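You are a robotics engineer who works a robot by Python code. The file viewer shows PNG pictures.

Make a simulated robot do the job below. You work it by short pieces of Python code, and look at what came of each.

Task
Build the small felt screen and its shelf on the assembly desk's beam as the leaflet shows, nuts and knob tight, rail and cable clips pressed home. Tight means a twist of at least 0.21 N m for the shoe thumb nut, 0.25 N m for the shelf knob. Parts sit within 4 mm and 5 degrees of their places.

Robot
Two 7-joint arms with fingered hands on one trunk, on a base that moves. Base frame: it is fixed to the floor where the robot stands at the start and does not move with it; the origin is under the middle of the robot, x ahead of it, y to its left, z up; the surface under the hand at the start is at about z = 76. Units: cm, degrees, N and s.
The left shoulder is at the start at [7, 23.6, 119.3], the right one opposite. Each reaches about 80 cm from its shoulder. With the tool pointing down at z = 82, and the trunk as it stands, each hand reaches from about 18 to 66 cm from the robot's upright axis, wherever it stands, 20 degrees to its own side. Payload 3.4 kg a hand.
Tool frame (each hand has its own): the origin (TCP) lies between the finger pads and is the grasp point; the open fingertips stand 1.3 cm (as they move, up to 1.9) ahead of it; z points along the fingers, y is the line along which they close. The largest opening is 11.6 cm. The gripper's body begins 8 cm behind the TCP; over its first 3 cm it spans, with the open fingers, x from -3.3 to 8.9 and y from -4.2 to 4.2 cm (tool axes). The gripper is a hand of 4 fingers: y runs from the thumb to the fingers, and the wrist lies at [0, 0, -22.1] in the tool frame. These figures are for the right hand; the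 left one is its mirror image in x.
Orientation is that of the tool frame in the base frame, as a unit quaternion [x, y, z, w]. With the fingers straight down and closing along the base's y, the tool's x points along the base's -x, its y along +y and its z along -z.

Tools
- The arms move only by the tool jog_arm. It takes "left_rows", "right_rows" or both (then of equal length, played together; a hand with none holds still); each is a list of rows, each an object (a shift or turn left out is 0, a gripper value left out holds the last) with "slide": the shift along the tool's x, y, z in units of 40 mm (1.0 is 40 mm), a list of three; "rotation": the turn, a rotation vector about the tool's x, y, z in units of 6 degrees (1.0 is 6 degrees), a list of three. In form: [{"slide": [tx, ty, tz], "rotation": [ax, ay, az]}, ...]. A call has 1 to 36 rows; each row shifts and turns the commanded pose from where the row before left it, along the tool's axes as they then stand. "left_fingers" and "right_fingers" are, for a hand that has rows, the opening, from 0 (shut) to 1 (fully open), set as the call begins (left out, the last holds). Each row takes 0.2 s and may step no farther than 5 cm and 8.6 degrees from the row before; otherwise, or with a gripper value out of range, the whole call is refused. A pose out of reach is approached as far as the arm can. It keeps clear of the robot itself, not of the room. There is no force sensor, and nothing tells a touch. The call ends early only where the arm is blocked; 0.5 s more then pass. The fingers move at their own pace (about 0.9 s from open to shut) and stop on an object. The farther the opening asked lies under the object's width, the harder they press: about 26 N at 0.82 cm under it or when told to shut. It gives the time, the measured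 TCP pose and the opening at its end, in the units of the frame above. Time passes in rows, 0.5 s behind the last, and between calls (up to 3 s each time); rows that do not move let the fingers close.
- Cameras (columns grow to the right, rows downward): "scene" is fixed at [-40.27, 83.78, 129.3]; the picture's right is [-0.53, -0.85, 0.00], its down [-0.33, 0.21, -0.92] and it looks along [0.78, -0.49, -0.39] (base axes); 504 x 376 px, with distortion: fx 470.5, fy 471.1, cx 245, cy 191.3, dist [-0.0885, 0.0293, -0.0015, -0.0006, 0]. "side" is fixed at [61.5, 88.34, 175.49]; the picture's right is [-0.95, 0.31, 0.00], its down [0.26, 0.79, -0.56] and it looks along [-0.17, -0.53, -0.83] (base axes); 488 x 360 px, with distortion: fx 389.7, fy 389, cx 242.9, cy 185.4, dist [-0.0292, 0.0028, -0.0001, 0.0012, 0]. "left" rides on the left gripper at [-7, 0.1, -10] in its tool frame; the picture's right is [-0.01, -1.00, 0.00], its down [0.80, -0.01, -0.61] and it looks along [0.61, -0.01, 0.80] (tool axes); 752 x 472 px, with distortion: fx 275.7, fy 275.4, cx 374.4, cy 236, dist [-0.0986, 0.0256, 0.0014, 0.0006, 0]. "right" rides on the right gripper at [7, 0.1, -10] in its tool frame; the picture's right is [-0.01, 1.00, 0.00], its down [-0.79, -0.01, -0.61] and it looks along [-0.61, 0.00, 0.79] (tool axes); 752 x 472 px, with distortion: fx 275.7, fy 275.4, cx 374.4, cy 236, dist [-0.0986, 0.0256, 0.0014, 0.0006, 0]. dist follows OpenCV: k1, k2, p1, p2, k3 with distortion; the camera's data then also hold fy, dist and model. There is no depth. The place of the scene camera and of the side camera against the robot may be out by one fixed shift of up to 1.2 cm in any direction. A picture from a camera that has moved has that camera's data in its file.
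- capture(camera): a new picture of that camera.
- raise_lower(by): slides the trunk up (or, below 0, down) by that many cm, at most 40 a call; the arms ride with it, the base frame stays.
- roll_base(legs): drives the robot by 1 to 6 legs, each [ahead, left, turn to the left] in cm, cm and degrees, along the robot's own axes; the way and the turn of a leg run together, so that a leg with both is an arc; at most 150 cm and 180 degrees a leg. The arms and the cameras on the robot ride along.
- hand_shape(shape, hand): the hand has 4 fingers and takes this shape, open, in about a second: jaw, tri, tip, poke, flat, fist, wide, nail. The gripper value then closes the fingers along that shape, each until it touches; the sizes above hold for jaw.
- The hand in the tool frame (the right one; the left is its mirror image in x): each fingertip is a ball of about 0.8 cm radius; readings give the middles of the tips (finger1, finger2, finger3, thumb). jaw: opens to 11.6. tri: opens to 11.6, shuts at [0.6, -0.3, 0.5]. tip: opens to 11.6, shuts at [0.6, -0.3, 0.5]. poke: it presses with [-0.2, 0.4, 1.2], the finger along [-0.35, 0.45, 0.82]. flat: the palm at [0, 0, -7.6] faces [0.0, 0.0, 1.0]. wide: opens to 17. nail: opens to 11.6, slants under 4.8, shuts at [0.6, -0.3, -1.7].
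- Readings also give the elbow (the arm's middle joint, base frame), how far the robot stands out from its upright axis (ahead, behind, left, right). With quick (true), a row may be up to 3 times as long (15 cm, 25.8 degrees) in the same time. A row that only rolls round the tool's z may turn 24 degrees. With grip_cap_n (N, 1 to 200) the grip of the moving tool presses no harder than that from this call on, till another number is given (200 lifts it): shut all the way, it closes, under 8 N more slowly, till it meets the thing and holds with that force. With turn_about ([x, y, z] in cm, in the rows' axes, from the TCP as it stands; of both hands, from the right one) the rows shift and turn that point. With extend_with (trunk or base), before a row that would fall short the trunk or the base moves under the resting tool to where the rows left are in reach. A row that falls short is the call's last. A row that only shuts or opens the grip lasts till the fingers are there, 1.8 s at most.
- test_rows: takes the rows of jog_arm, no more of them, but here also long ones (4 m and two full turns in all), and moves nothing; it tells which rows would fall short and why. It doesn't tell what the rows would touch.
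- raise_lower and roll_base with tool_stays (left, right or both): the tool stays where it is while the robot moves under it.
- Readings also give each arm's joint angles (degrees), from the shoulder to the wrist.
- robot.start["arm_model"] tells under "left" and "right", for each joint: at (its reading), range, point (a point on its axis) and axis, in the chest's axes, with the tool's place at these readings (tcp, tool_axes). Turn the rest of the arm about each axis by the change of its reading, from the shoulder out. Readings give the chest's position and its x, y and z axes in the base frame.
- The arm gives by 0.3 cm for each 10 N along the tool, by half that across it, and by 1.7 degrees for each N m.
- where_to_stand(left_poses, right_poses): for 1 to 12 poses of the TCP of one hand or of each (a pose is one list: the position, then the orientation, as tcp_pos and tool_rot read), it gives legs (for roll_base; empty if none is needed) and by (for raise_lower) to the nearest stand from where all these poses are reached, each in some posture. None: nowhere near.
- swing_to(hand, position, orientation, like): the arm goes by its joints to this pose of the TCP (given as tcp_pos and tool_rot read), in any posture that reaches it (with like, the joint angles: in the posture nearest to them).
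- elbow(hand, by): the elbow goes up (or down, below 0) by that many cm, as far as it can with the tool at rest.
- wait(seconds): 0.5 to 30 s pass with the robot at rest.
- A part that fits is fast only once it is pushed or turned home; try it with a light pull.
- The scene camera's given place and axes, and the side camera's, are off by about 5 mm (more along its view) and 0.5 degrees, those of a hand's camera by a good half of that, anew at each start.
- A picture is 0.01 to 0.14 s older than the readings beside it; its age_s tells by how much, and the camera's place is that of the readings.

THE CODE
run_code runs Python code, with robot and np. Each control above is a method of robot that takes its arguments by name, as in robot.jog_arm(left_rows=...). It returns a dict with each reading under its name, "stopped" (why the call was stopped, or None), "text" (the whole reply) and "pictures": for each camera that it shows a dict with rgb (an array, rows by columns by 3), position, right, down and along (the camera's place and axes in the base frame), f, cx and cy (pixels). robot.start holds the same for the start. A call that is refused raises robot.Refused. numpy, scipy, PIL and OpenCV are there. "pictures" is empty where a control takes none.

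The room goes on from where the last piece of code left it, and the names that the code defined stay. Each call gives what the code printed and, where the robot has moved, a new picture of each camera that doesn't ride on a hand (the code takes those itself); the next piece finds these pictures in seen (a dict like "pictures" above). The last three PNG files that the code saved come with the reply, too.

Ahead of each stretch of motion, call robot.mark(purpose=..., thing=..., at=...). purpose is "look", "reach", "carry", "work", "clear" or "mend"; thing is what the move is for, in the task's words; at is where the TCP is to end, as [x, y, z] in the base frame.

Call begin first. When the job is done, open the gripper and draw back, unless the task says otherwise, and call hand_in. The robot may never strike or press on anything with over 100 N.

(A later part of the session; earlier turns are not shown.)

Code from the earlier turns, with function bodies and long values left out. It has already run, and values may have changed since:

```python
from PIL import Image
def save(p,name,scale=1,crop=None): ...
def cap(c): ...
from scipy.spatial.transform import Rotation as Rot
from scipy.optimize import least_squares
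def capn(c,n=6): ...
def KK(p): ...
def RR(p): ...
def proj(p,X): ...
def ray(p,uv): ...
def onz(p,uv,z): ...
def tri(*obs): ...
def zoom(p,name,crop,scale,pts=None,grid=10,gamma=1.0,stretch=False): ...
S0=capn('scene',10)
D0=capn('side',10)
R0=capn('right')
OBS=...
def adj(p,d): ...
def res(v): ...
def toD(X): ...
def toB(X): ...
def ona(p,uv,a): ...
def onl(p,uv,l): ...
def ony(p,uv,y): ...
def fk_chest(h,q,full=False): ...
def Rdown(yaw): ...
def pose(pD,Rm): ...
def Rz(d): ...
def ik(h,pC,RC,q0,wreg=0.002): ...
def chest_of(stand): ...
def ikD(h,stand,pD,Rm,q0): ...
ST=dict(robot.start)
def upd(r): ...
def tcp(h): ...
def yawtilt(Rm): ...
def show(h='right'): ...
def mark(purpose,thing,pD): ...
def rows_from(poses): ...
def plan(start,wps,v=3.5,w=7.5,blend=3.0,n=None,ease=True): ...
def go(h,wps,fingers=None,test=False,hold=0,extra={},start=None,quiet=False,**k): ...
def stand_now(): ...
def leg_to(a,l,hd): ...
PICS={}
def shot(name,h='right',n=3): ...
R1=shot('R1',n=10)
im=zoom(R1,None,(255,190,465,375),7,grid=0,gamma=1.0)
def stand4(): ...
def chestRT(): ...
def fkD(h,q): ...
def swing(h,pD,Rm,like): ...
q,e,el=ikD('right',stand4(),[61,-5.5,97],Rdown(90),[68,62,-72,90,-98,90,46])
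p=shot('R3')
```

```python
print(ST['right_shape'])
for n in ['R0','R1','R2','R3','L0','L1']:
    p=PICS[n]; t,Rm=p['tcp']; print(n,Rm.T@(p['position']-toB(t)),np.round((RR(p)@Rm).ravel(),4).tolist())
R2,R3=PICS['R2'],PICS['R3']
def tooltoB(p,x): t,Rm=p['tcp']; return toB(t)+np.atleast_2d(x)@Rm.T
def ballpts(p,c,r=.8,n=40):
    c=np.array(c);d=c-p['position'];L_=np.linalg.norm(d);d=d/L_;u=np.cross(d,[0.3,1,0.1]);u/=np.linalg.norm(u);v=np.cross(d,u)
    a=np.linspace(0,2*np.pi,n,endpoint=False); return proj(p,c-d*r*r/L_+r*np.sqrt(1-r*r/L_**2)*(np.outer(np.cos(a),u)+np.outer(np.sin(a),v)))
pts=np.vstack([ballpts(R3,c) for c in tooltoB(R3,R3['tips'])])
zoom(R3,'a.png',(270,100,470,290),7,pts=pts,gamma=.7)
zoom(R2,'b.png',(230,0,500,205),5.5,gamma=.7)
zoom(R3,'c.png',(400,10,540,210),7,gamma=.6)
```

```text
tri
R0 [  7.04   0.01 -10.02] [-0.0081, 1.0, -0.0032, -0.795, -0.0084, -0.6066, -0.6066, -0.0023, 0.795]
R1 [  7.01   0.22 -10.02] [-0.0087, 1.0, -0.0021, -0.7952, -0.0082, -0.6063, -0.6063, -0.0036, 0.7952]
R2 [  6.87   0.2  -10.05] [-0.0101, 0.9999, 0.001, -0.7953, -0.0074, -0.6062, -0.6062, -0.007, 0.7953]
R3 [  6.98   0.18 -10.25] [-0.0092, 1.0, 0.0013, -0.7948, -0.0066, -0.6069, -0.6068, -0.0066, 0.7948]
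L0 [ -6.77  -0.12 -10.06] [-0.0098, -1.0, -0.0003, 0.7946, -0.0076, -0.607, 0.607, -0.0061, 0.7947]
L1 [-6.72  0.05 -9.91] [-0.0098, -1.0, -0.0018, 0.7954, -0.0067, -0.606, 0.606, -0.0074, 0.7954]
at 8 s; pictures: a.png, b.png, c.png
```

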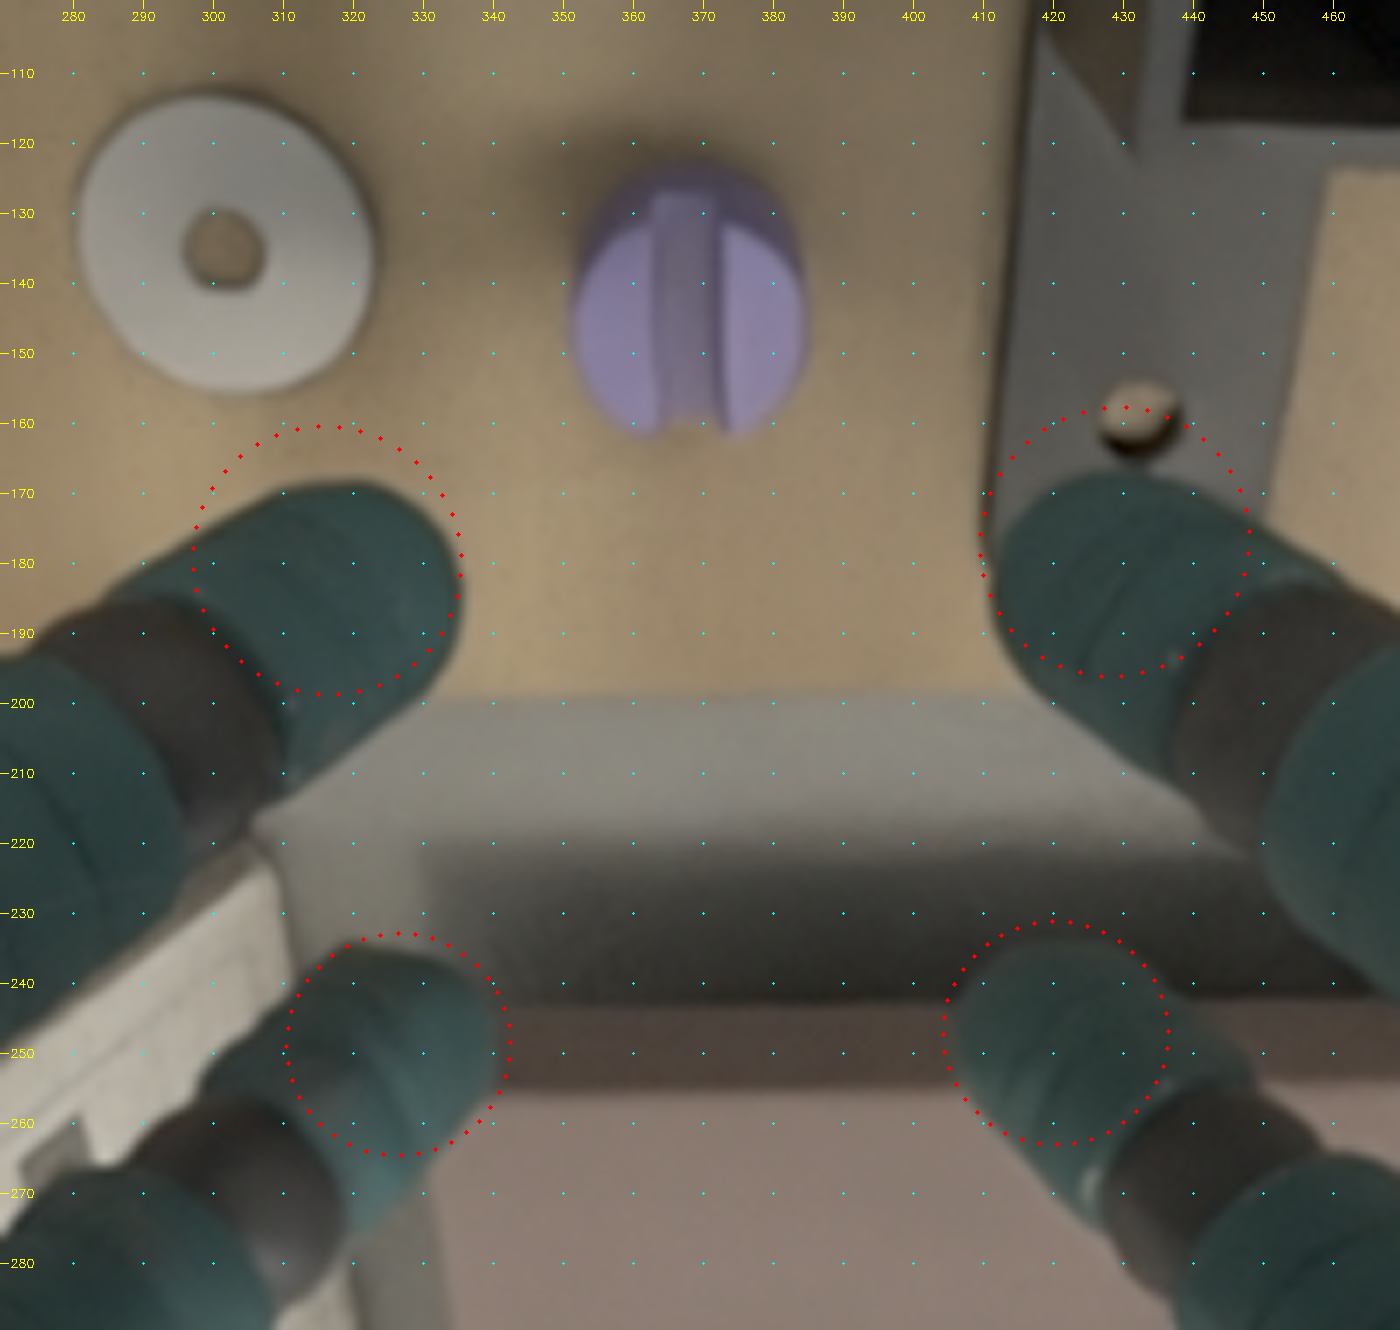

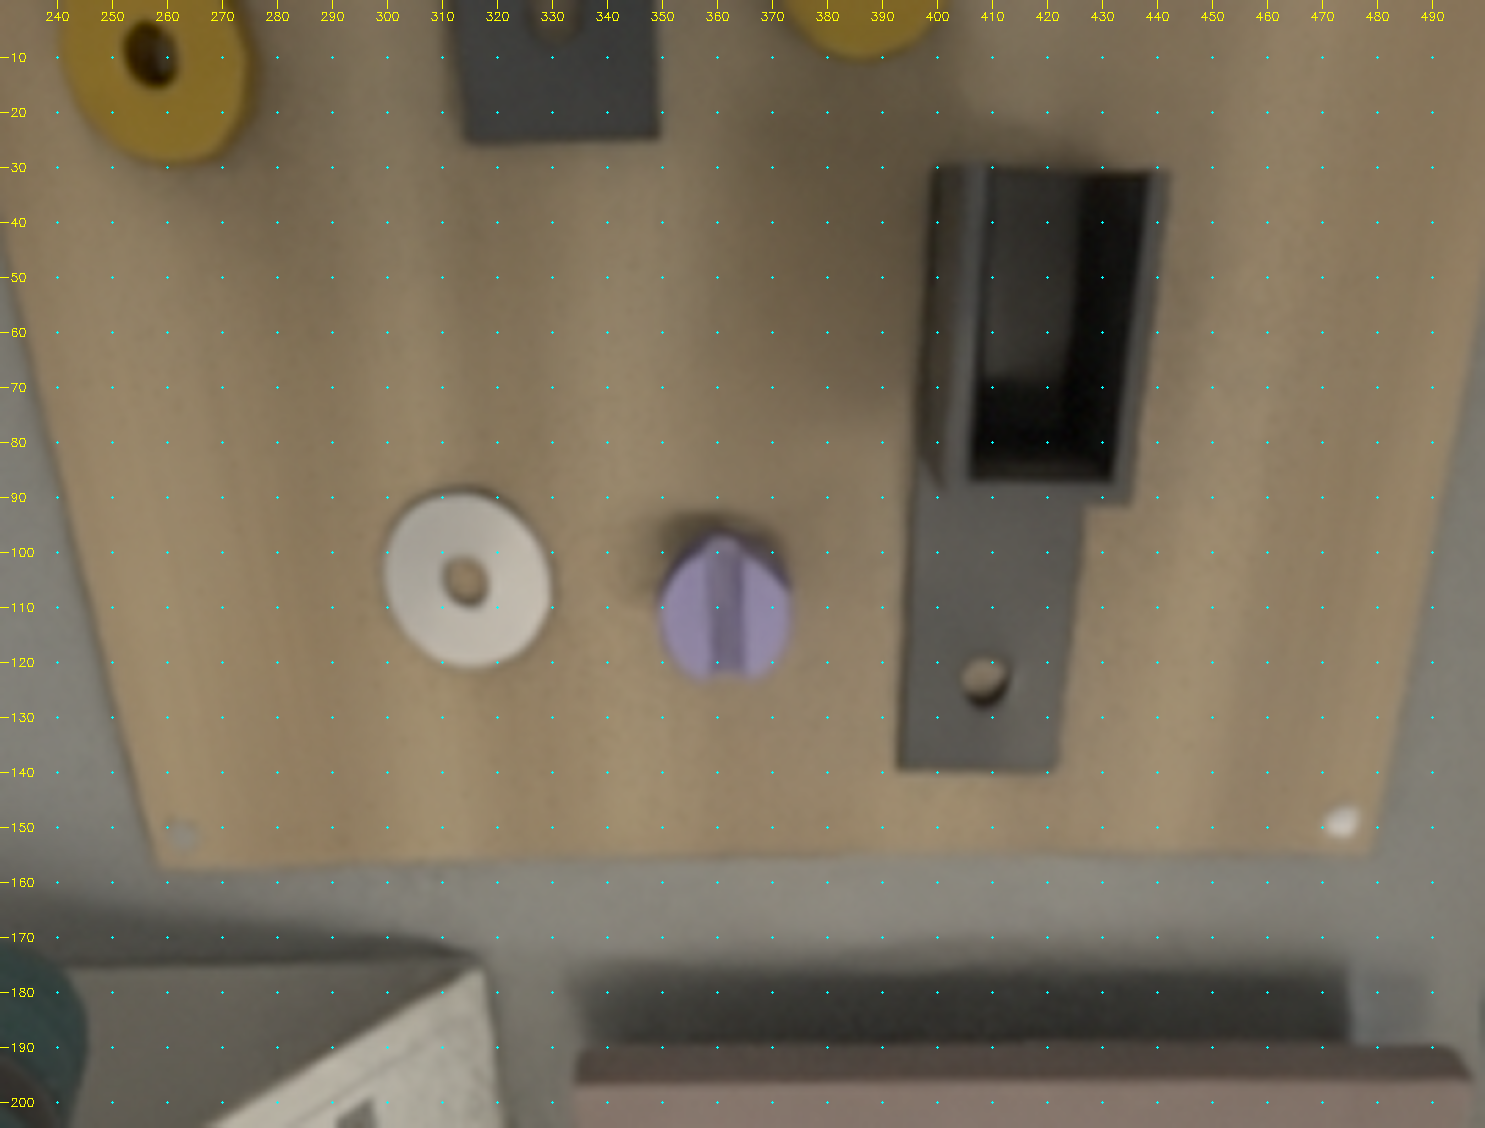

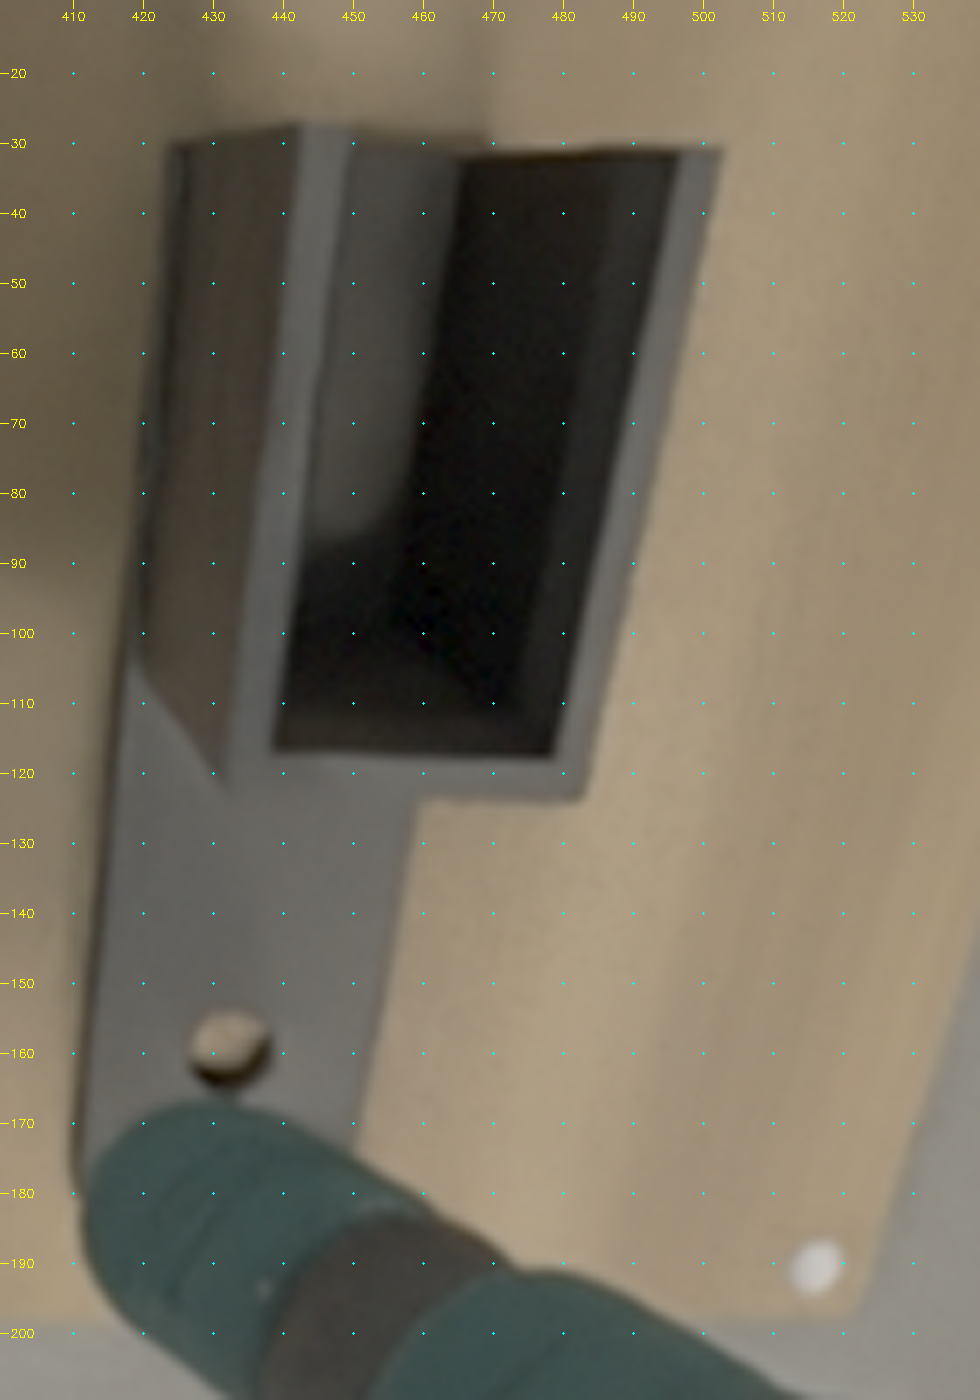

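```python
print([cap('right')['position'] for i in range(2)],R3['position'])
a=zoom(R2,None,(580,60,752,310),4,gamma=.9); b=zoom(R3,None,(580,200,752,450),4,gamma=.9)
Image.fromarray(np.hstack([a,b])).save('a.png')
zoom(PICS['L1'],'b.png',(255,60,500,260),6,stretch=True)
zoom(R3,'c.png',(180,160,300,230),6,gamma=.7)
```

```text
[array([63.17, -0.41, 97.17]), array([63.17, -0.41, 97.17])] [63.17 -0.41 97.17]
at 8 s; pictures: a.png, b.png, c.png
```

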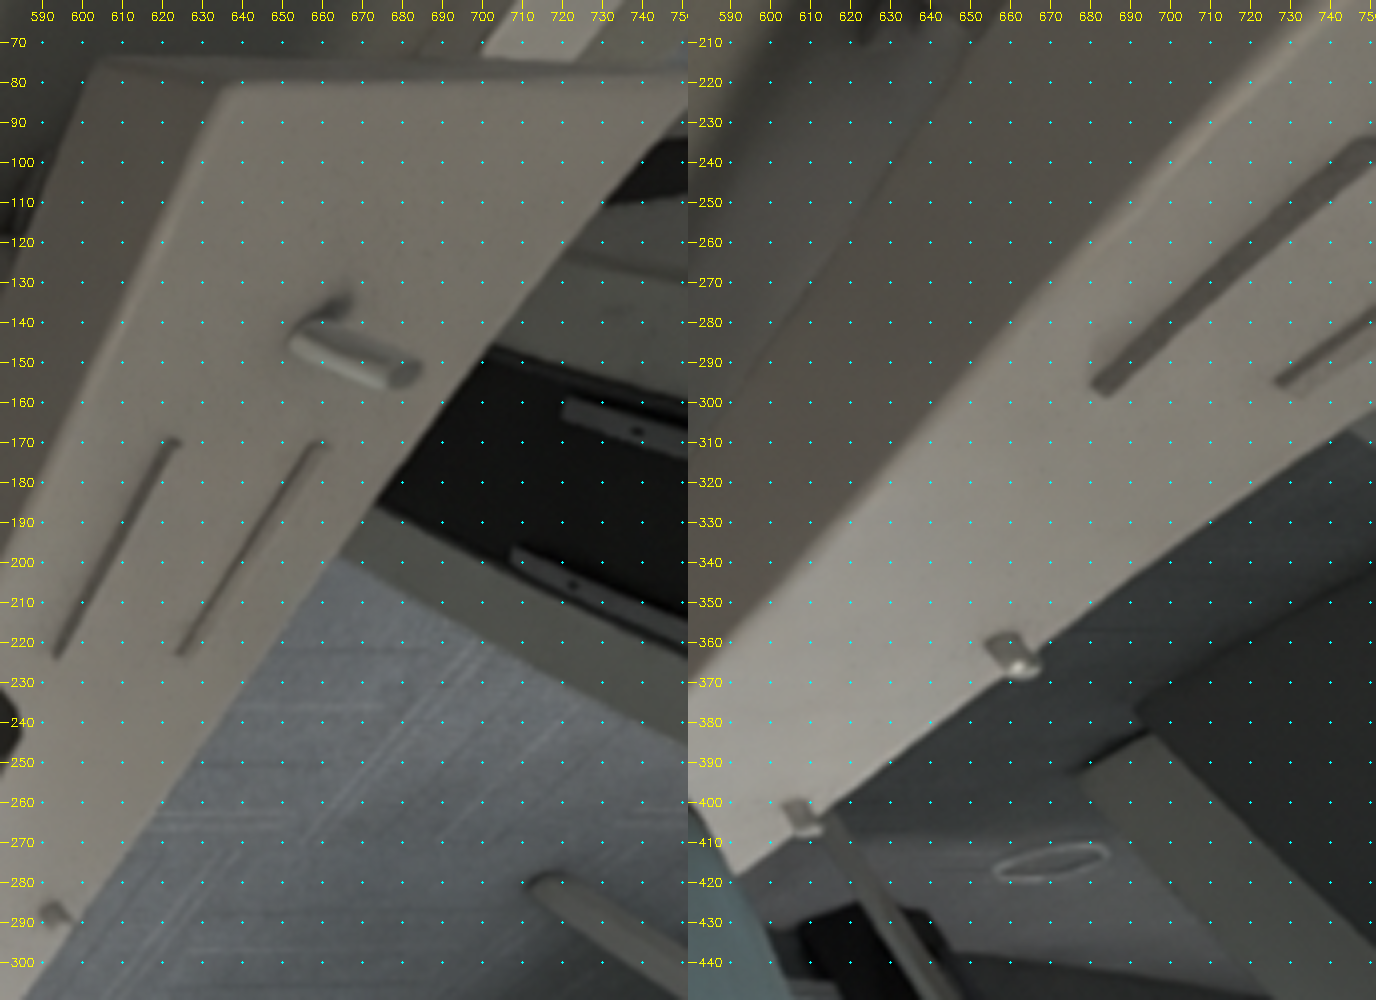

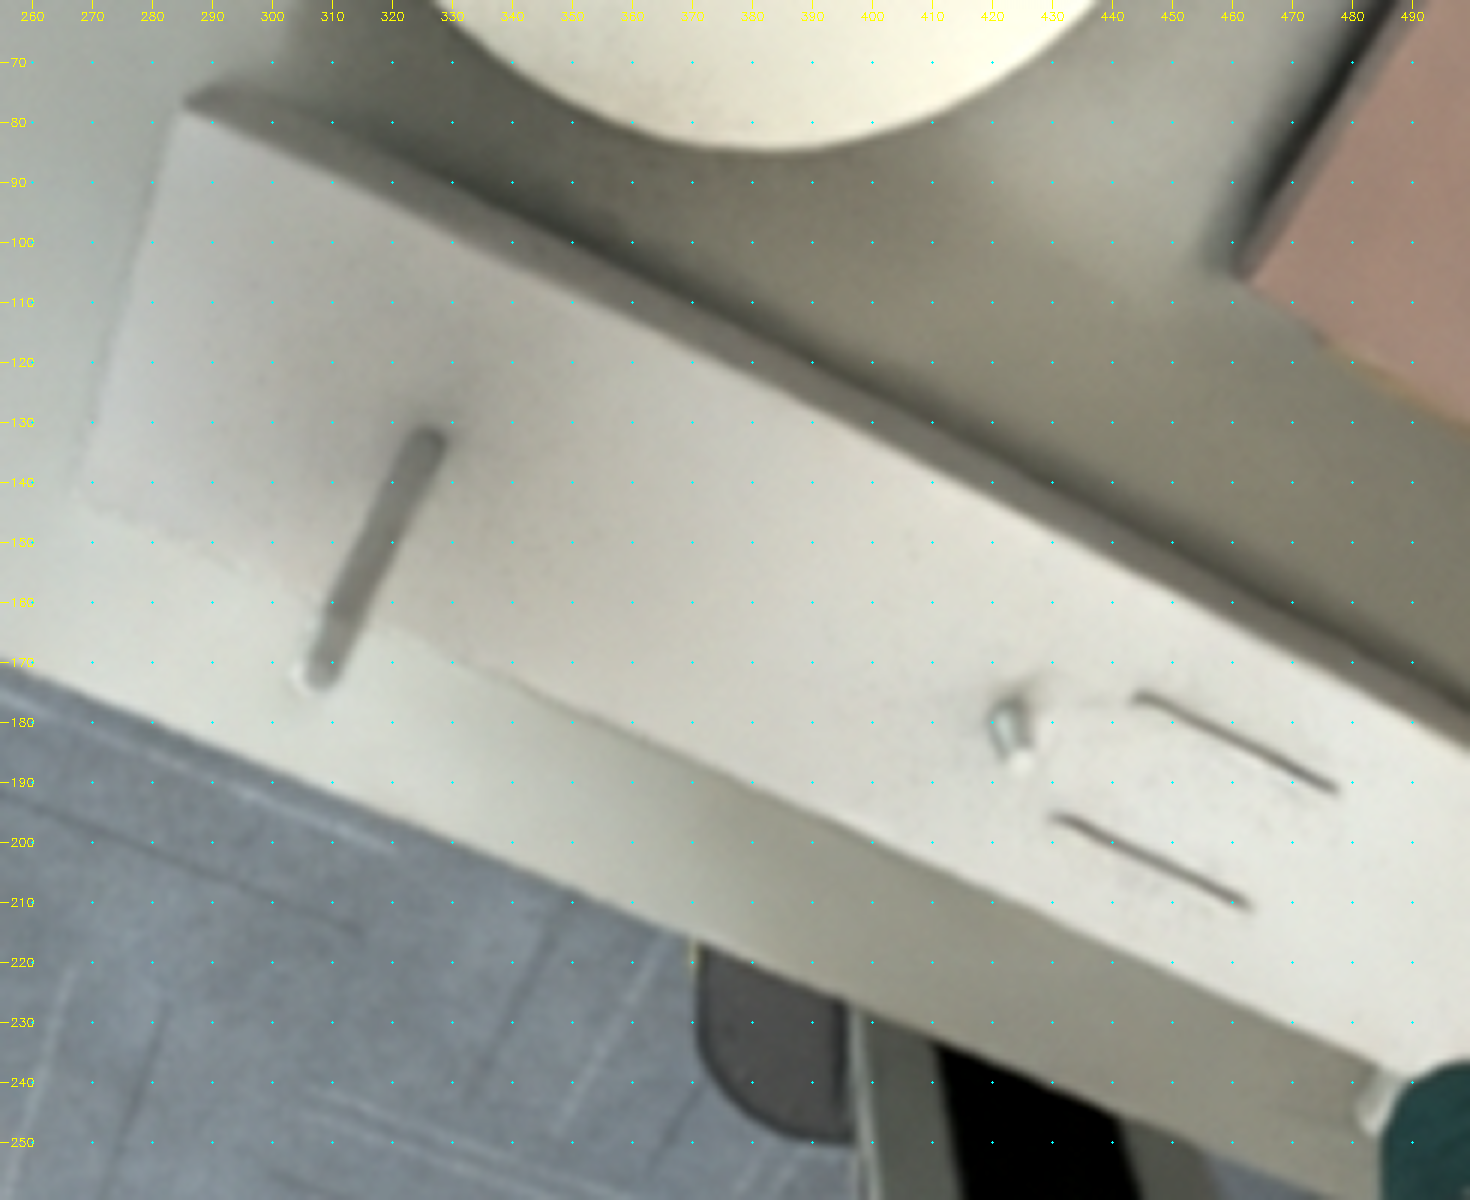

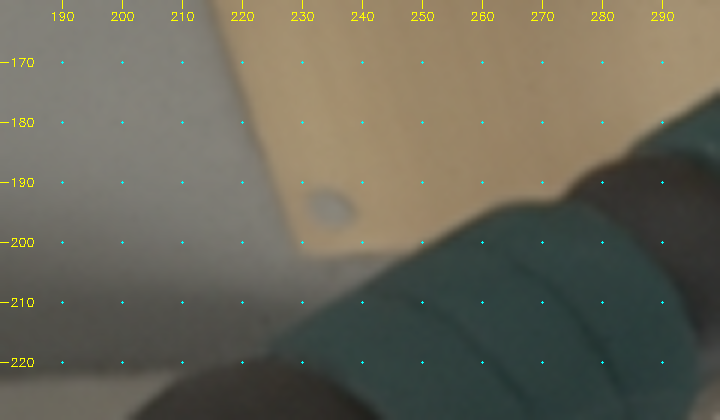

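```python
from scipy.sparse import lil_matrix
PICS['S0']=S0;PICS['D0']=D0
O={n:{c+'0':uv for c,uv in d.items()} for n,d in OBS.items()}
del O['peg1'],O['deskc']; del O['Tnr']['D0']
def add(pic,**k):
    for n,uv in k.items(): O.setdefault(n,{})[pic]=uv
add('R0',TSnr=(376.5,188.3),TSnl=(513,164.8),peg1top=(673.5,51))
add('L0',TSnl=(456.5,126.8),TSnr=(614.7,103),plAfl=(463.5,58.7),plAnl=(463,84.3),shAfo=(554,54.5),shAno=(550.3,78.7))
add('R1',TSnr=(114.8,18.5),TSnl=(287.3,93.7),shoeAhole=(257.7,132),shoeBhole=(189.8,146.7),nutA=(184.6,120.8),nutB=(187,179.8),clipA=(240.6,158.2),clipB=(156.5,170.5),sleevetop=(103.6,178.7),knob=(148.3,77.5),plAnl=(271,127.5),plAfl=(266,144.5),peg1top=(434,27.3),peg2top=(503.3,70.3),studLtop=(593,159.3),studLbase=(581.5,154.7),postbase=(641,193),posttop=(713,235),Bfl=(641.5,225.5),Bnl=(688,187.5),railLf=(478.5,12.5),Tnl=(293.8,91),Tnr=(108.5,9.5),Tfl=(261,216.5),shAno=(192.7,110.3),shAfo=(191.3,126.3))
add('R2',TSfl=(262.7,151.5),TSnl=(473.5,149),washer=(314.1,105.3),clipA=(361.6,111.7),shoeAhole=(408.6,123.4),plAfl=(392.6,139.7),plAnl=(422,140),nutB=(257,9.5),Tnl=(478.7,154.5),Tfl=(258.5,158),Pfr=(334,196.5),Pnr=(497,196),shAno=(442.3,30.5),shAfo=(405.5,29.3),shAnc=(435.3,91.5),shAfci=(405.7,87),shAnci=(432,87.3),studRtop=(680.5,153),studRbase=(656.5,143.3),peg1top=(595.5,290.3),Bfr=(635,80.5))
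add('R3',washer=(301.6,135.3),clipA=(368.3,146.5),shoeAhole=(432.3,159.5),TSnl=(516.2,190.5),TSfl=(235,194.3),Tfl=(229.5,202),Tnl=(522,197.7),shAno=(503,30.5),shAfo=(443,27.5),shAnc=(483,124),shAfci=(438.3,116.7),shAnci=(478.7,117.7),peg1top=(663.7,366.3),peg2top=(610,406.5))
add('L1',Bfl=(285,77),Bnl=(267.5,143),postbase=(325.7,133.5),posttop=(306.7,171.5),studLtop=(425,186),studLbase=(422.7,178.3))
TIPOBS=[('right',[1.9,-2.33,.39],(317,186.5)),('right',[1.9,2.4,.41],(429.7,185.5)),('right',[-1.9,-2.33,.39],(325,250.5)),('right',[-1.9,2.4,.41],(421,249))]
def given_mount(h):
    ts=[];rs=[]
    for p in PICS.values():
        if p.get('hand')==h:
            t,Rm=p['tcp']; ts.append(Rm.T@(p['position']-toB(t))); rs.append(Rm.T@RR(p).T)
    return np.mean(ts,0),Rot.from_matrix(np.array(rs)).mean().as_matrix()
def pj(p,C):
    C=np.atleast_2d(C); x=C[:,0]/C[:,2];y=C[:,1]/C[:,2];k1,k2,p1,p2,k3=p['dist'];r2=x*x+y*y;g=1+k1*r2+k2*r2*r2
    return np.c_[p['f']*(x*g+2*p1*x*y+p2*(r2+2*x*x))+p['cx'],p['fy']*(y*g+p1*(r2+2*y*y)+2*p2*x*y)+p['cy']]
def mk(p,pos,Rc):
    q=dict(p);q['position']=pos;q['right'],q['down'],q['along']=Rc.T;return q
ex=lambda d:Rot.from_rotvec(np.radians(d)).as_matrix()
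LM={};CAL={};MOUNT={}
def bundle(verbose=True,sc=(.08,.12),stt=(.1,.15)):
    global GM
    GM={h:given_mount(h) for h in('left','right')}
    nm=[n for n in O if len(O[n])>=2]; pics=sorted({c for n in nm for c in O[n]})
    X0=np.array([toB(LM[n]) if n in LM else tri(*[(PICS[c],uv) for c,uv in O[n].items()])[0] for n in nm])
    ob={c:([i for i,n in enumerate(nm) if c in O[n]],np.array([O[n][c] for n in nm if c in O[n]],float)) for c in pics}
    base={c:RR(PICS[c]).T for c in pics}; npc=len(pics)
    def unpack(v):
        M={h:(GM[h][0]+v[6*i:6*i+3],ex(v[6*i+3:6*i+6])@GM[h][1]) for i,h in enumerate(('left','right'))}; cams={};tools={}
        for j,c in enumerate(pics):
            d=v[12+6*j:18+6*j];p=PICS[c]
            if 'hand' in p:
                t,Rm=p['tcp'];t=toB(t)+d[:3];Rm=ex(d[3:])@Rm;m=M[p['hand']];cams[c]=(t+Rm@m[0],Rm@m[1]);tools[c]=(t,Rm)
            else: cams[c]=(p['position']+d[:3],ex(d[3:])@base[c])
        return M,cams,tools,v[12+6*npc:].reshape(-1,3)
    def res(v):
        M,cams,tools,X=unpack(v);r=[v[:12]/np.tile([.3]*3+[.35]*3,2)]
        for j,c in enumerate(pics):
            p=PICS[c];d=v[12+6*j:18+6*j];idx,uv=ob[c]
            r.append(((pj(p,(X[idx]-cams[c][0])@cams[c][1])-uv)/.5).ravel())
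            if 'hand' in p:
                t,Rm=tools[c];g=GM[p['hand']]
                r+=[d[:3]/stt[0],d[3:]/stt[1],(t+Rm@g[0]-p['position'])/sc[0],np.degrees(Rot.from_matrix(Rm@g[1]@base[c].T).as_rotvec())/sc[1]]
            else: r+=[d[:3]/.9,d[3:]/.5]
        for h,x,uv in TIPOBS: r.append((pj(R0,(np.array(x)-M[h][0])@M[h][1])[0]-uv)/1.5)
        return np.concatenate(r)
    s=least_squares(res,np.r_[np.zeros(12+6*npc),X0.ravel()],loss='soft_l1',f_scale=1.5,max_nfev=30)
    M,cams,tools,X=unpack(s.x); MOUNT.update(M)
    for n,x in zip(nm,X): LM[n]=toD(x)
    for c in pics:
        CAL[c]=mk(PICS[c],*cams[c])
        if c in tools: CAL[c]['tool']=(toD(tools[c][0]),tools[c][1])
    print('mount corr',s.x[:6],s.x[6:12],'cost',s.cost)
    for j,c in enumerate(pics):
        p=PICS[c];idx,uv=ob[c];e=pj(p,(X[idx]-cams[c][0])@cams[c][1])-uv
        if verbose: print(c,'rms',np.round(np.sqrt((e**2).mean()),2),'vs tcp',toD(s.x[12+6*j:15+6*j]),s.x[15+6*j:18+6*j],*(['vs cam',toD(tools[c][0]+tools[c][1]@GM[p['hand']][0]-p['position']),np.degrees(Rot.from_matrix(tools[c][1]@GM[p['hand']][1]@base[c].T).as_rotvec())] if c in tools else []),{nm[i]:np.round(x,1).tolist() for i,x in zip(idx,e) if np.abs(x).max()>1.3})
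    for h,x,uv in TIPOBS: print('tip',pj(R0,(np.array(x)-M[h][0])@M[h][1])[0]-uv,end=' ')
bundle(); print()
for n in LM: print(n,LM[n])
```

```text
mount corr [ 0.1  -0.24  0.37 -0.05 -0.32  0.1 ] [ 0.3  -0.04 -0.26 -0.29  0.08  0.05] cost 81.04943122116993
D0 rms 0.44 vs tcp [-1.16 -0.63 -0.89] [ 0.04 -0.26  0.36] {'railLf': [-1.6, -0.2]}
L0 rms 0.31 vs tcp [-0.02 -0.05  0.03] [ 0.03  0.05 -0.  ] vs cam [-0.02  0.03 -0.06] [-0.01  0.01  0.  ] {}
L1 rms 0.39 vs tcp [-0.01  0.04 -0.04] [ 0.02 -0.07 -0.01] vs cam [ 0.04 -0.02  0.04] [ 0.03 -0.01 -0.01] {}
R0 rms 0.41 vs tcp [-0.02 -0.02  0.05] [ 0.21 -0.04  0.06] vs cam [0.05 0.06 0.11] [ 0.07 -0.04  0.  ] {'studRbase': [2.0, 0.4]}
R1 rms 0.33 vs tcp [-0.05  0.03 -0.01] [ 0.01  0.02 -0.  ] vs cam [ 0.01 -0.02  0.05] [-0.04 -0.04 -0.02] {}
R2 rms 0.32 vs tcp [-0.    0.08 -0.06] [ 0.01 -0.09 -0.06] vs cam [ 0.03 -0.03 -0.02] [0.01 0.01 0.  ] {'studRbase': [-0.1, -1.6]}
R3 rms 0.13 vs tcp [-0.02 -0.04  0.04] [-0.02 -0.1   0.  ] vs cam [-0.01 -0.02 -0.12] [-0.07  0.01  0.01] {}
S0 rms 0.35 vs tcp [-0.29 -0.35 -1.16] [0.01 0.4  0.29] {}
tip [ 0.53 -1.24] tip [-2.54 -1.78] tip [2.29 1.71] tip [-1.5   1.92] 
Bfr [ 40.72 -10.36  84.36]
Bnr [ 31.95 -10.35  84.38]
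Bfl [40.65 63.28 84.55]
Bnl [31.92 63.16 84.62]
studRtop [36.32 -5.6  87.06]
studRbase [36.23 -5.72 84.58]
peg2top [33.33 22.98 85.31]
studLbase [36.52 41.45 84.65]
studLtop [36.33 41.51 86.99]
postbase [36.38 56.39 84.71]
posttop [36.31 56.35 96.83]
shelfhole [53.29 56.46 79.78]
Pfl [65.66 40.51 79.58]
Pfr [65.69  2.55 79.64]
Pnr [46.88  2.65 79.5 ]
Tnl [48.85 -1.09 76.43]
Tnr [ 48.9  -27.94  76.36]
knob [ 54.84 -21.29  79.04]
nutA [ 59.82 -16.21  77.93]
nutB [ 70.99 -15.13  77.91]
clipA [62.28 -6.3  78.28]
clipB [ 71.03 -20.6   78.22]
washer [67.29 -6.71 76.56]
sleevetop [ 70.81 -24.48  85.37]
shoeAhole [57.36 -4.77 76.96]
shoeBhole [ 64.62 -15.51  77.1 ]
railRn [ 25.85 -19.67  77.  ]
railRf [ 28.14 -19.72  77.  ]
railLf [28.25 18.8  77.  ]
railLn [26.14 19.   77.21]
leafbl [68.13 43.5  76.35]
leaftl [ 82.62  43.52 102.4 ]
leaftr [ 82.53   2.03 102.49]
TSnr [ 49.62 -27.15  76.51]
TSnl [49.63 -1.83 76.54]
peg1top [33.41 12.87 85.4 ]
plAfl [59.05 -3.   76.8 ]
plAnl [55.76 -2.91 76.74]
shAfo [ 58.54 -13.25  81.56]
shAno [ 55.73 -13.17  81.83]
Tfl [74.91 -0.88 76.03]
TSfl [74.11 -1.72 76.19]
shAnc [55.8  -8.73 81.7 ]
shAfci [58.31 -9.05 81.47]
shAnci [56.11 -9.07 81.7 ]
at 8 s; pictures: none, as the robot has not moved
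```

```python
def cal(p):
    h=p['hand'];g=GM[h];t,Rm=p['tcp'];Rc=RR(p).T@g[1].T
    Rt=Rot.from_matrix(np.array([Rm,Rc,Rc])).mean().as_matrix()
    tt=.4*toB(t)+.6*(p['position']-Rt@g[0]);m=MOUNT[h]
    q=mk(p,tt+Rt@m[0],Rt@m[1]);q['tool']=(toD(tt),Rt);return q
def look(name,h='right',n=3):
    q=cal(shot(name,h,n));CAL[name]=q;return q
def pD(p,X): return proj(p,toB(np.atleast_2d(X)))
def zD(p,uv,z): return toD(onz(p,uv,z))
def circ(c,r,n=36,Rm=None):
    a=np.linspace(0,2*np.pi,n,endpoint=False);d=np.c_[r*np.cos(a),r*np.sin(a),0*a]
    return np.array(c)+(d if Rm is None else d@Rm.T)
def TtoD(p,x): t,Rm=p['tool']; return t+toD(np.atleast_2d(x)@Rm.T)
def DtoT(p,X): t,Rm=p['tool']; return toB(np.array(X)-t)@Rm
def tcp_for(XD,xt,Rm): return np.array(XD,float)-toD(Rm@np.array(xt,float))
c=CAL['R3']; print('clip dia',np.linalg.norm(zD(c,(351.3,146.5),78.28)-zD(c,(385,146.5),78.28)),'washer',np.linalg.norm(zD(c,(280.5,134),76.56)-zD(c,(323,136),76.56)),'hole',np.linalg.norm(zD(c,(295.5,135),76.56)-zD(c,(307.5,135),76.56)),'shoehole',np.linalg.norm(zD(c,(426.3,159.5),76.9)-zD(c,(438.3,159.5),76.9)))
g=tcp_for([62.28,-6.3,77.5],[1.91,0.03,.42],Rdown(90)); print(g)
mark('reach','cable clip',g)
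go('right',[(g+[0,0,3],Rdown(90)),(g,None)],v=2.2,blend=1.5)
p=look('R4'); print(p['tool'][0])
pts=np.vstack([pD(p,circ([62.28,-6.3,78.28],1.1)),pD(p,circ([62.28,-6.3,76.35],1.1))])
zoom(p,'a.png',(270,100,480,290),7,pts=pts,gamma=.7)
```

```text
clip dia 2.3590631686912964 washer 3.1940019520680702 hole 0.9056195378076761 shoehole 0.9388897539495507
[62.31 -4.39 77.92]
right t 10.1 pD [62.31 -4.42 78.16] rpy [ 0.16 -0.02 89.9 ] w 3.62 q [49.4, 61.7, -69.4, 83.0, -106.6, 72.1, 46.1] elbow [ 40.31 -23.37 110.69] chest z 119.74
[62.37 -4.51 78.11]
at 10 s; pictures: scene, side, a.png
```

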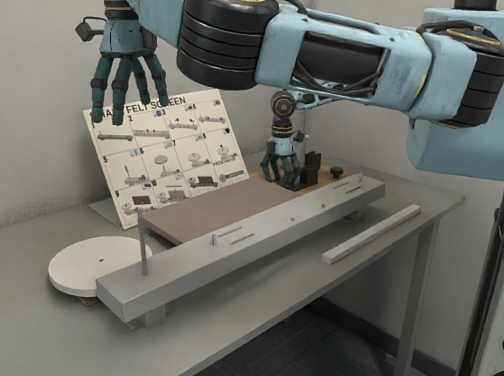

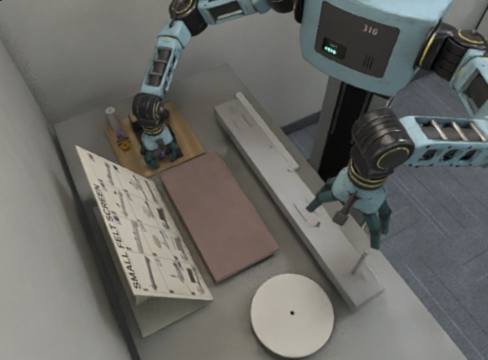

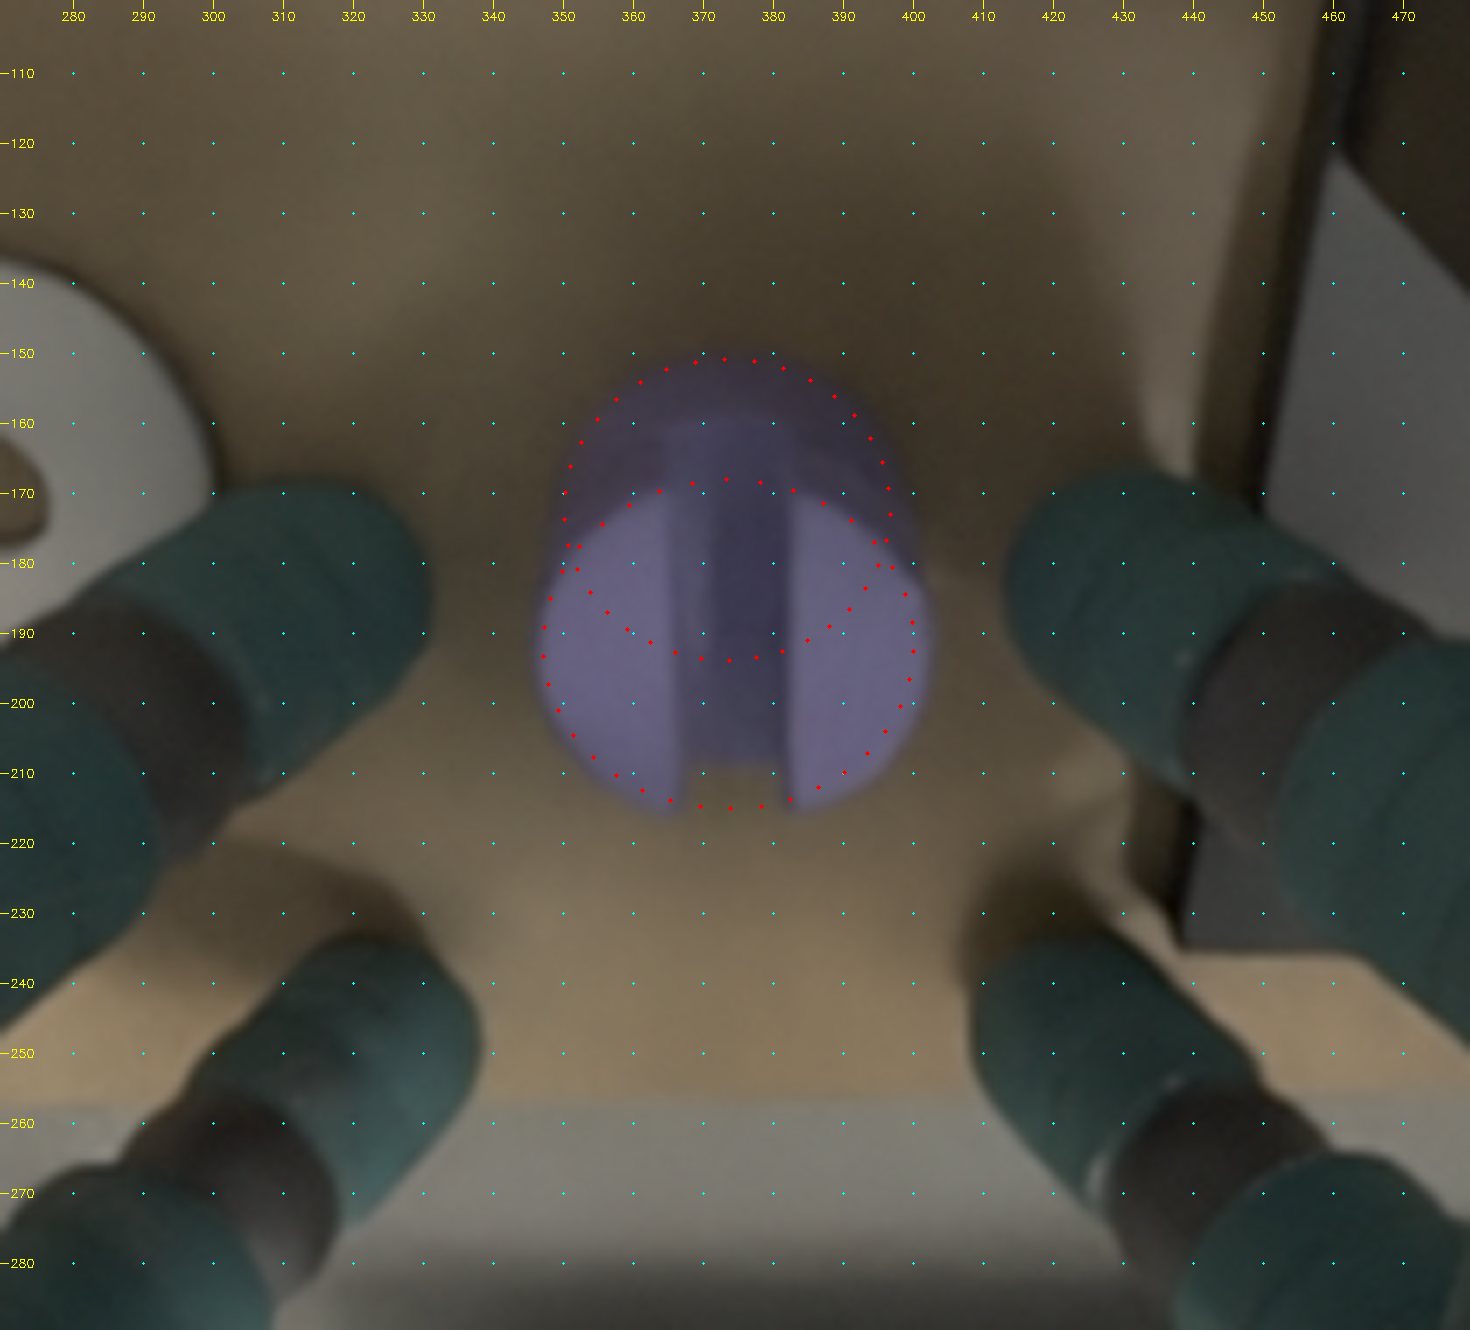

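```python
def grip(h,w,cap=None,rows=1):
    a={h+'_rows':[{}]*rows,h+'_fingers':float(np.clip(w/11.6,0,1))}
    if cap: a['grip_cap_n']=cap
    r=upd(robot.jog_arm(**a)); print('t',ST['time_s'],'width',ST[h+'_width'],ST[h+'_fingertips']); return r
def rel(h,d,**k):
    p,Rm=tcp(h); return go(h,[(p+np.array(d,float),None)],**k)
add('R4',clipA=(374.3,191.8))
rel('right',[0,0.05,-.2],fingers=1.3/11.6,hold=2)
print(ST['right_fingertips'])
p=look('R5')
a=zoom(p,None,(300,120,450,290),6,gamma=.7)
mark('carry','cable clip',[33.4,14.8,86.2])
rel('right',[0,0,3],v=1.5)
p=look('R6');print(ST['right_fingertips'])
b=zoom(p,None,(300,120,450,290),6,gamma=.7)
Image.fromarray(np.hstack([a,b])).save('a.png')
```

```text
right t 11.1 pD [62.38 -4.42 77.83] rpy [ 0.    0.   90.06] w 2.22 q [49.3, 61.3, -69.5, 82.5, -106.9, 71.9, 46.1] elbow [ 40.22 -23.23 110.18] chest z 119.74
[[1.89, 1.51, 0.32], [-1.94, 0.55, -0.14], [-1.91, -0.5, -0.11], [1.89, -1.61, 0.25]]
right t 12.5 pD [62.37 -4.34 80.98] rpy [ 0.07 -0.09 89.9 ] w 2.0 q [51.1, 63.8, -68.1, 86.6, -105.7, 75.4, 47.2] elbow [ 40.53 -24.01 111.42] chest z 119.73
[[1.94, 1.62, 0.38], [-1.93, 0.6, 0.07], [-1.94, -0.57, -0.03], [1.87, -1.66, 0.43]]
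at 13 s; pictures: scene, side, a.png
```

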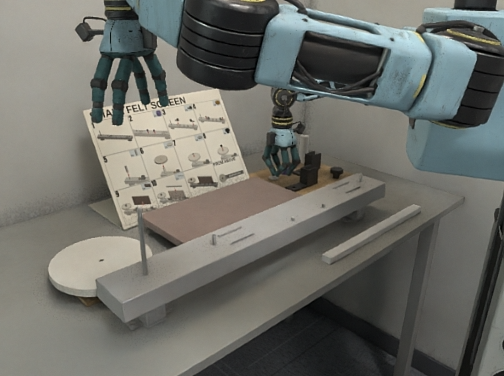

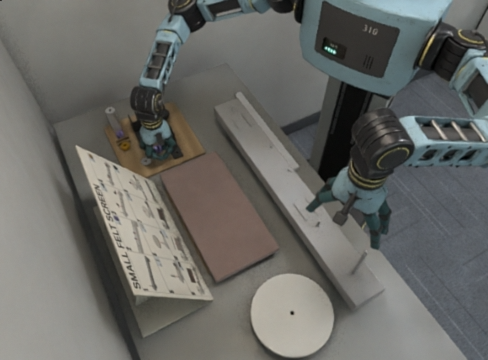

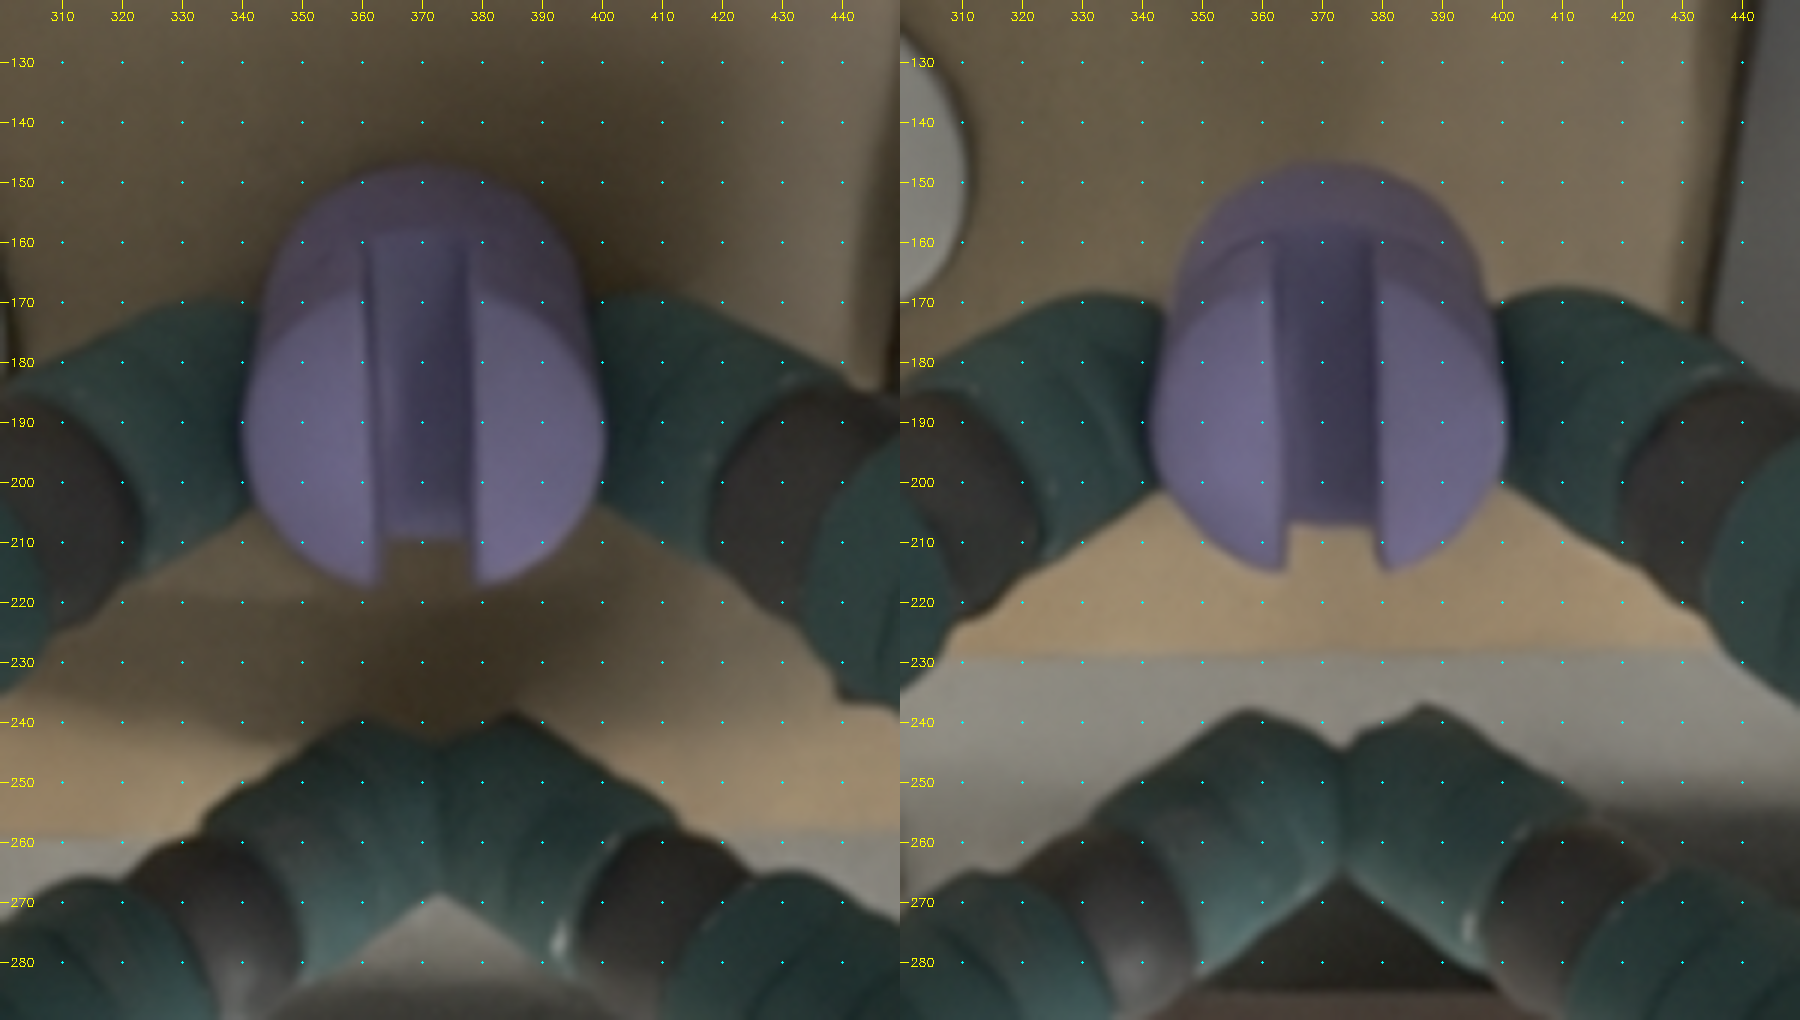

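```python
from scipy.ndimage import map_coordinates, gaussian_filter
def arc(c,r,a0,a1,n=None,Rm=None):
    n=n or max(4,int(abs(a1-a0)/6)); a=np.radians(np.linspace(a0,a1,n)); d=np.c_[r*np.cos(a),r*np.sin(a),0*a]
    return np.array(c,float)+(d if Rm is None else d@Rm.T)
def seg(a,b,n=12): return np.linspace(np.array(a,float),np.array(b,float),n)
def edgefit(views,x0,prior=None,rng=(4,3,2,2),verbose=True):
    # views: list of (pic, fn(x)->list of polylines in desk frame)
    x=np.array(x0,float);x0=x.copy()
    ims=[gaussian_filter(p['rgb'].astype(float),(0.6,0.6,0)) for p,_ in views]
    for R_ in rng:
        tg=[]
        for (p,fn),im in zip(views,ims):
            U=[];N=[]
            for c in fn(x):
                uv=pD(p,c);t=np.gradient(uv,axis=0);t/=np.linalg.norm(t,axis=1)[:,None]+1e-9;U.append(uv);N.append(np.c_[-t[:,1],t[:,0]])
            U=np.vstack(U);N=np.vstack(N);s=np.arange(-R_,R_+.01,.125);T_=np.c_[N[:,1],-N[:,0]]
            def samp(o):
                return sum(np.stack([map_coordinates(im[...,k],[U[:,1,None]+N[:,1,None]*(s+o)+T_[:,1,None]*tt,U[:,0,None]+N[:,0,None]*(s+o)+T_[:,0,None]*tt],order=3 if False else 1,mode='nearest') for k in range(3)],-1) for tt in(-1,0,1))/3
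            g=np.linalg.norm(samp(.75)-samp(-.75),axis=-1); g=gaussian_filter(g,(0,3),mode='nearest'); j=(g*np.exp(-.5*(s/(1.5*R_))**2)).argmax(1)
            w=np.clip(g[np.arange(len(j)),j]/10,0,1)*((j>0)&(j<len(s)-1))
            tg.append((U+N*s[j][:,None],N,w))
        def res(x):
            r=[((pD(p,np.vstack(fn(x)))-t)*N).sum(1)*w/.4 for (p,fn),(t,N,w) in zip(views,tg)]
            if prior is not None: r.append((x-x0)/np.array(prior,float))
            return np.concatenate(r)
        s_=least_squares(res,x,loss='cauchy',f_scale=1.5);x=s_.x
    if verbose:
        sd=np.sqrt(np.diag(np.linalg.pinv(s_.jac.T@s_.jac))); print('fit',np.round(x,3).tolist(),'sd',np.round(sd,3).tolist(),'med px',round(float(np.median(np.abs(s_.fun))*.4),2))
    return x
def camang(p,c):
    d=toD(p['position'])-np.array(c); return np.degrees(np.arctan2(d[1],d[0]))
def clipD(x):  # standing on the tray: a,l,ztop,r,h
    c=np.array(x[:3]); return [arc(c,x[3],-65,65),arc(c,x[3],115,245),arc(c-[0,0,x[4]],x[3],-160,-20)]
x=edgefit([(CAL['R4'],clipD),(CAL['R3'],clipD),(CAL['R2'],clipD)],[62.28,-6.3,78.3,1.2,2.0],prior=[1,1,1,.3,.3])
def clipT(p):
    def f(x):  # base centre in tool frame, tilt about tool x,y
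        Rm=ex([x[3],x[4],0]); b=np.array(x[:3]); t=b+Rm@[0,0,-2.0]
        return [TtoD(p,c) for c in (arc(t,1.2,25,155,Rm=Rm),arc(t,1.2,205,335,Rm=Rm),arc(b,1.2,-72,72,Rm=Rm))]
    return f
for n in ('R4','R5','R6'):
    p=CAL[n]; xc=edgefit([(p,clipT(p))],[1.9,0,1.6,0,0],prior=[1,1,1,3,10])
zoom(p,'a.png',(300,120,450,290),6,gamma=.7,pts=pD(p,np.vstack(clipT(p)(xc))))
print(toD(Rdown(90)[:,0]))
go('right',[([58,-1,91],Rdown(90)),([38,22,91],Rdown(90)),([33.4,24.9,90],None)],test=True)
```

```text
fit [62.262, -6.309, 78.414, 1.142, 2.04] sd [0.003, 0.017, 0.036, 0.004, 0.03] med px 0.24
fit [1.573, 0.123, 2.192, -0.255, 1.15] sd [0.015, 0.011, 0.026, 0.357, 0.349] med px 0.14
fit [1.962, -0.052, 1.481, -0.144, 1.204] sd [0.01, 0.007, 0.021, 0.236, 0.269] med px 0.13
fit [1.941, -0.011, 1.667, -0.343, 1.257] sd [0.01, 0.007, 0.022, 0.25, 0.3] med px 0.12
[-0. -1.  0.]
every row is in reach
right fingertips at the last pose, as now bent (base frame): [[26.8, 28.5, 89.4], [27.0, 32.4, 89.8], [28.2, 32.6, 89.8], [30.0, 29.1, 89.4]]
at 13 s; pictures: scene, side, a.png
```

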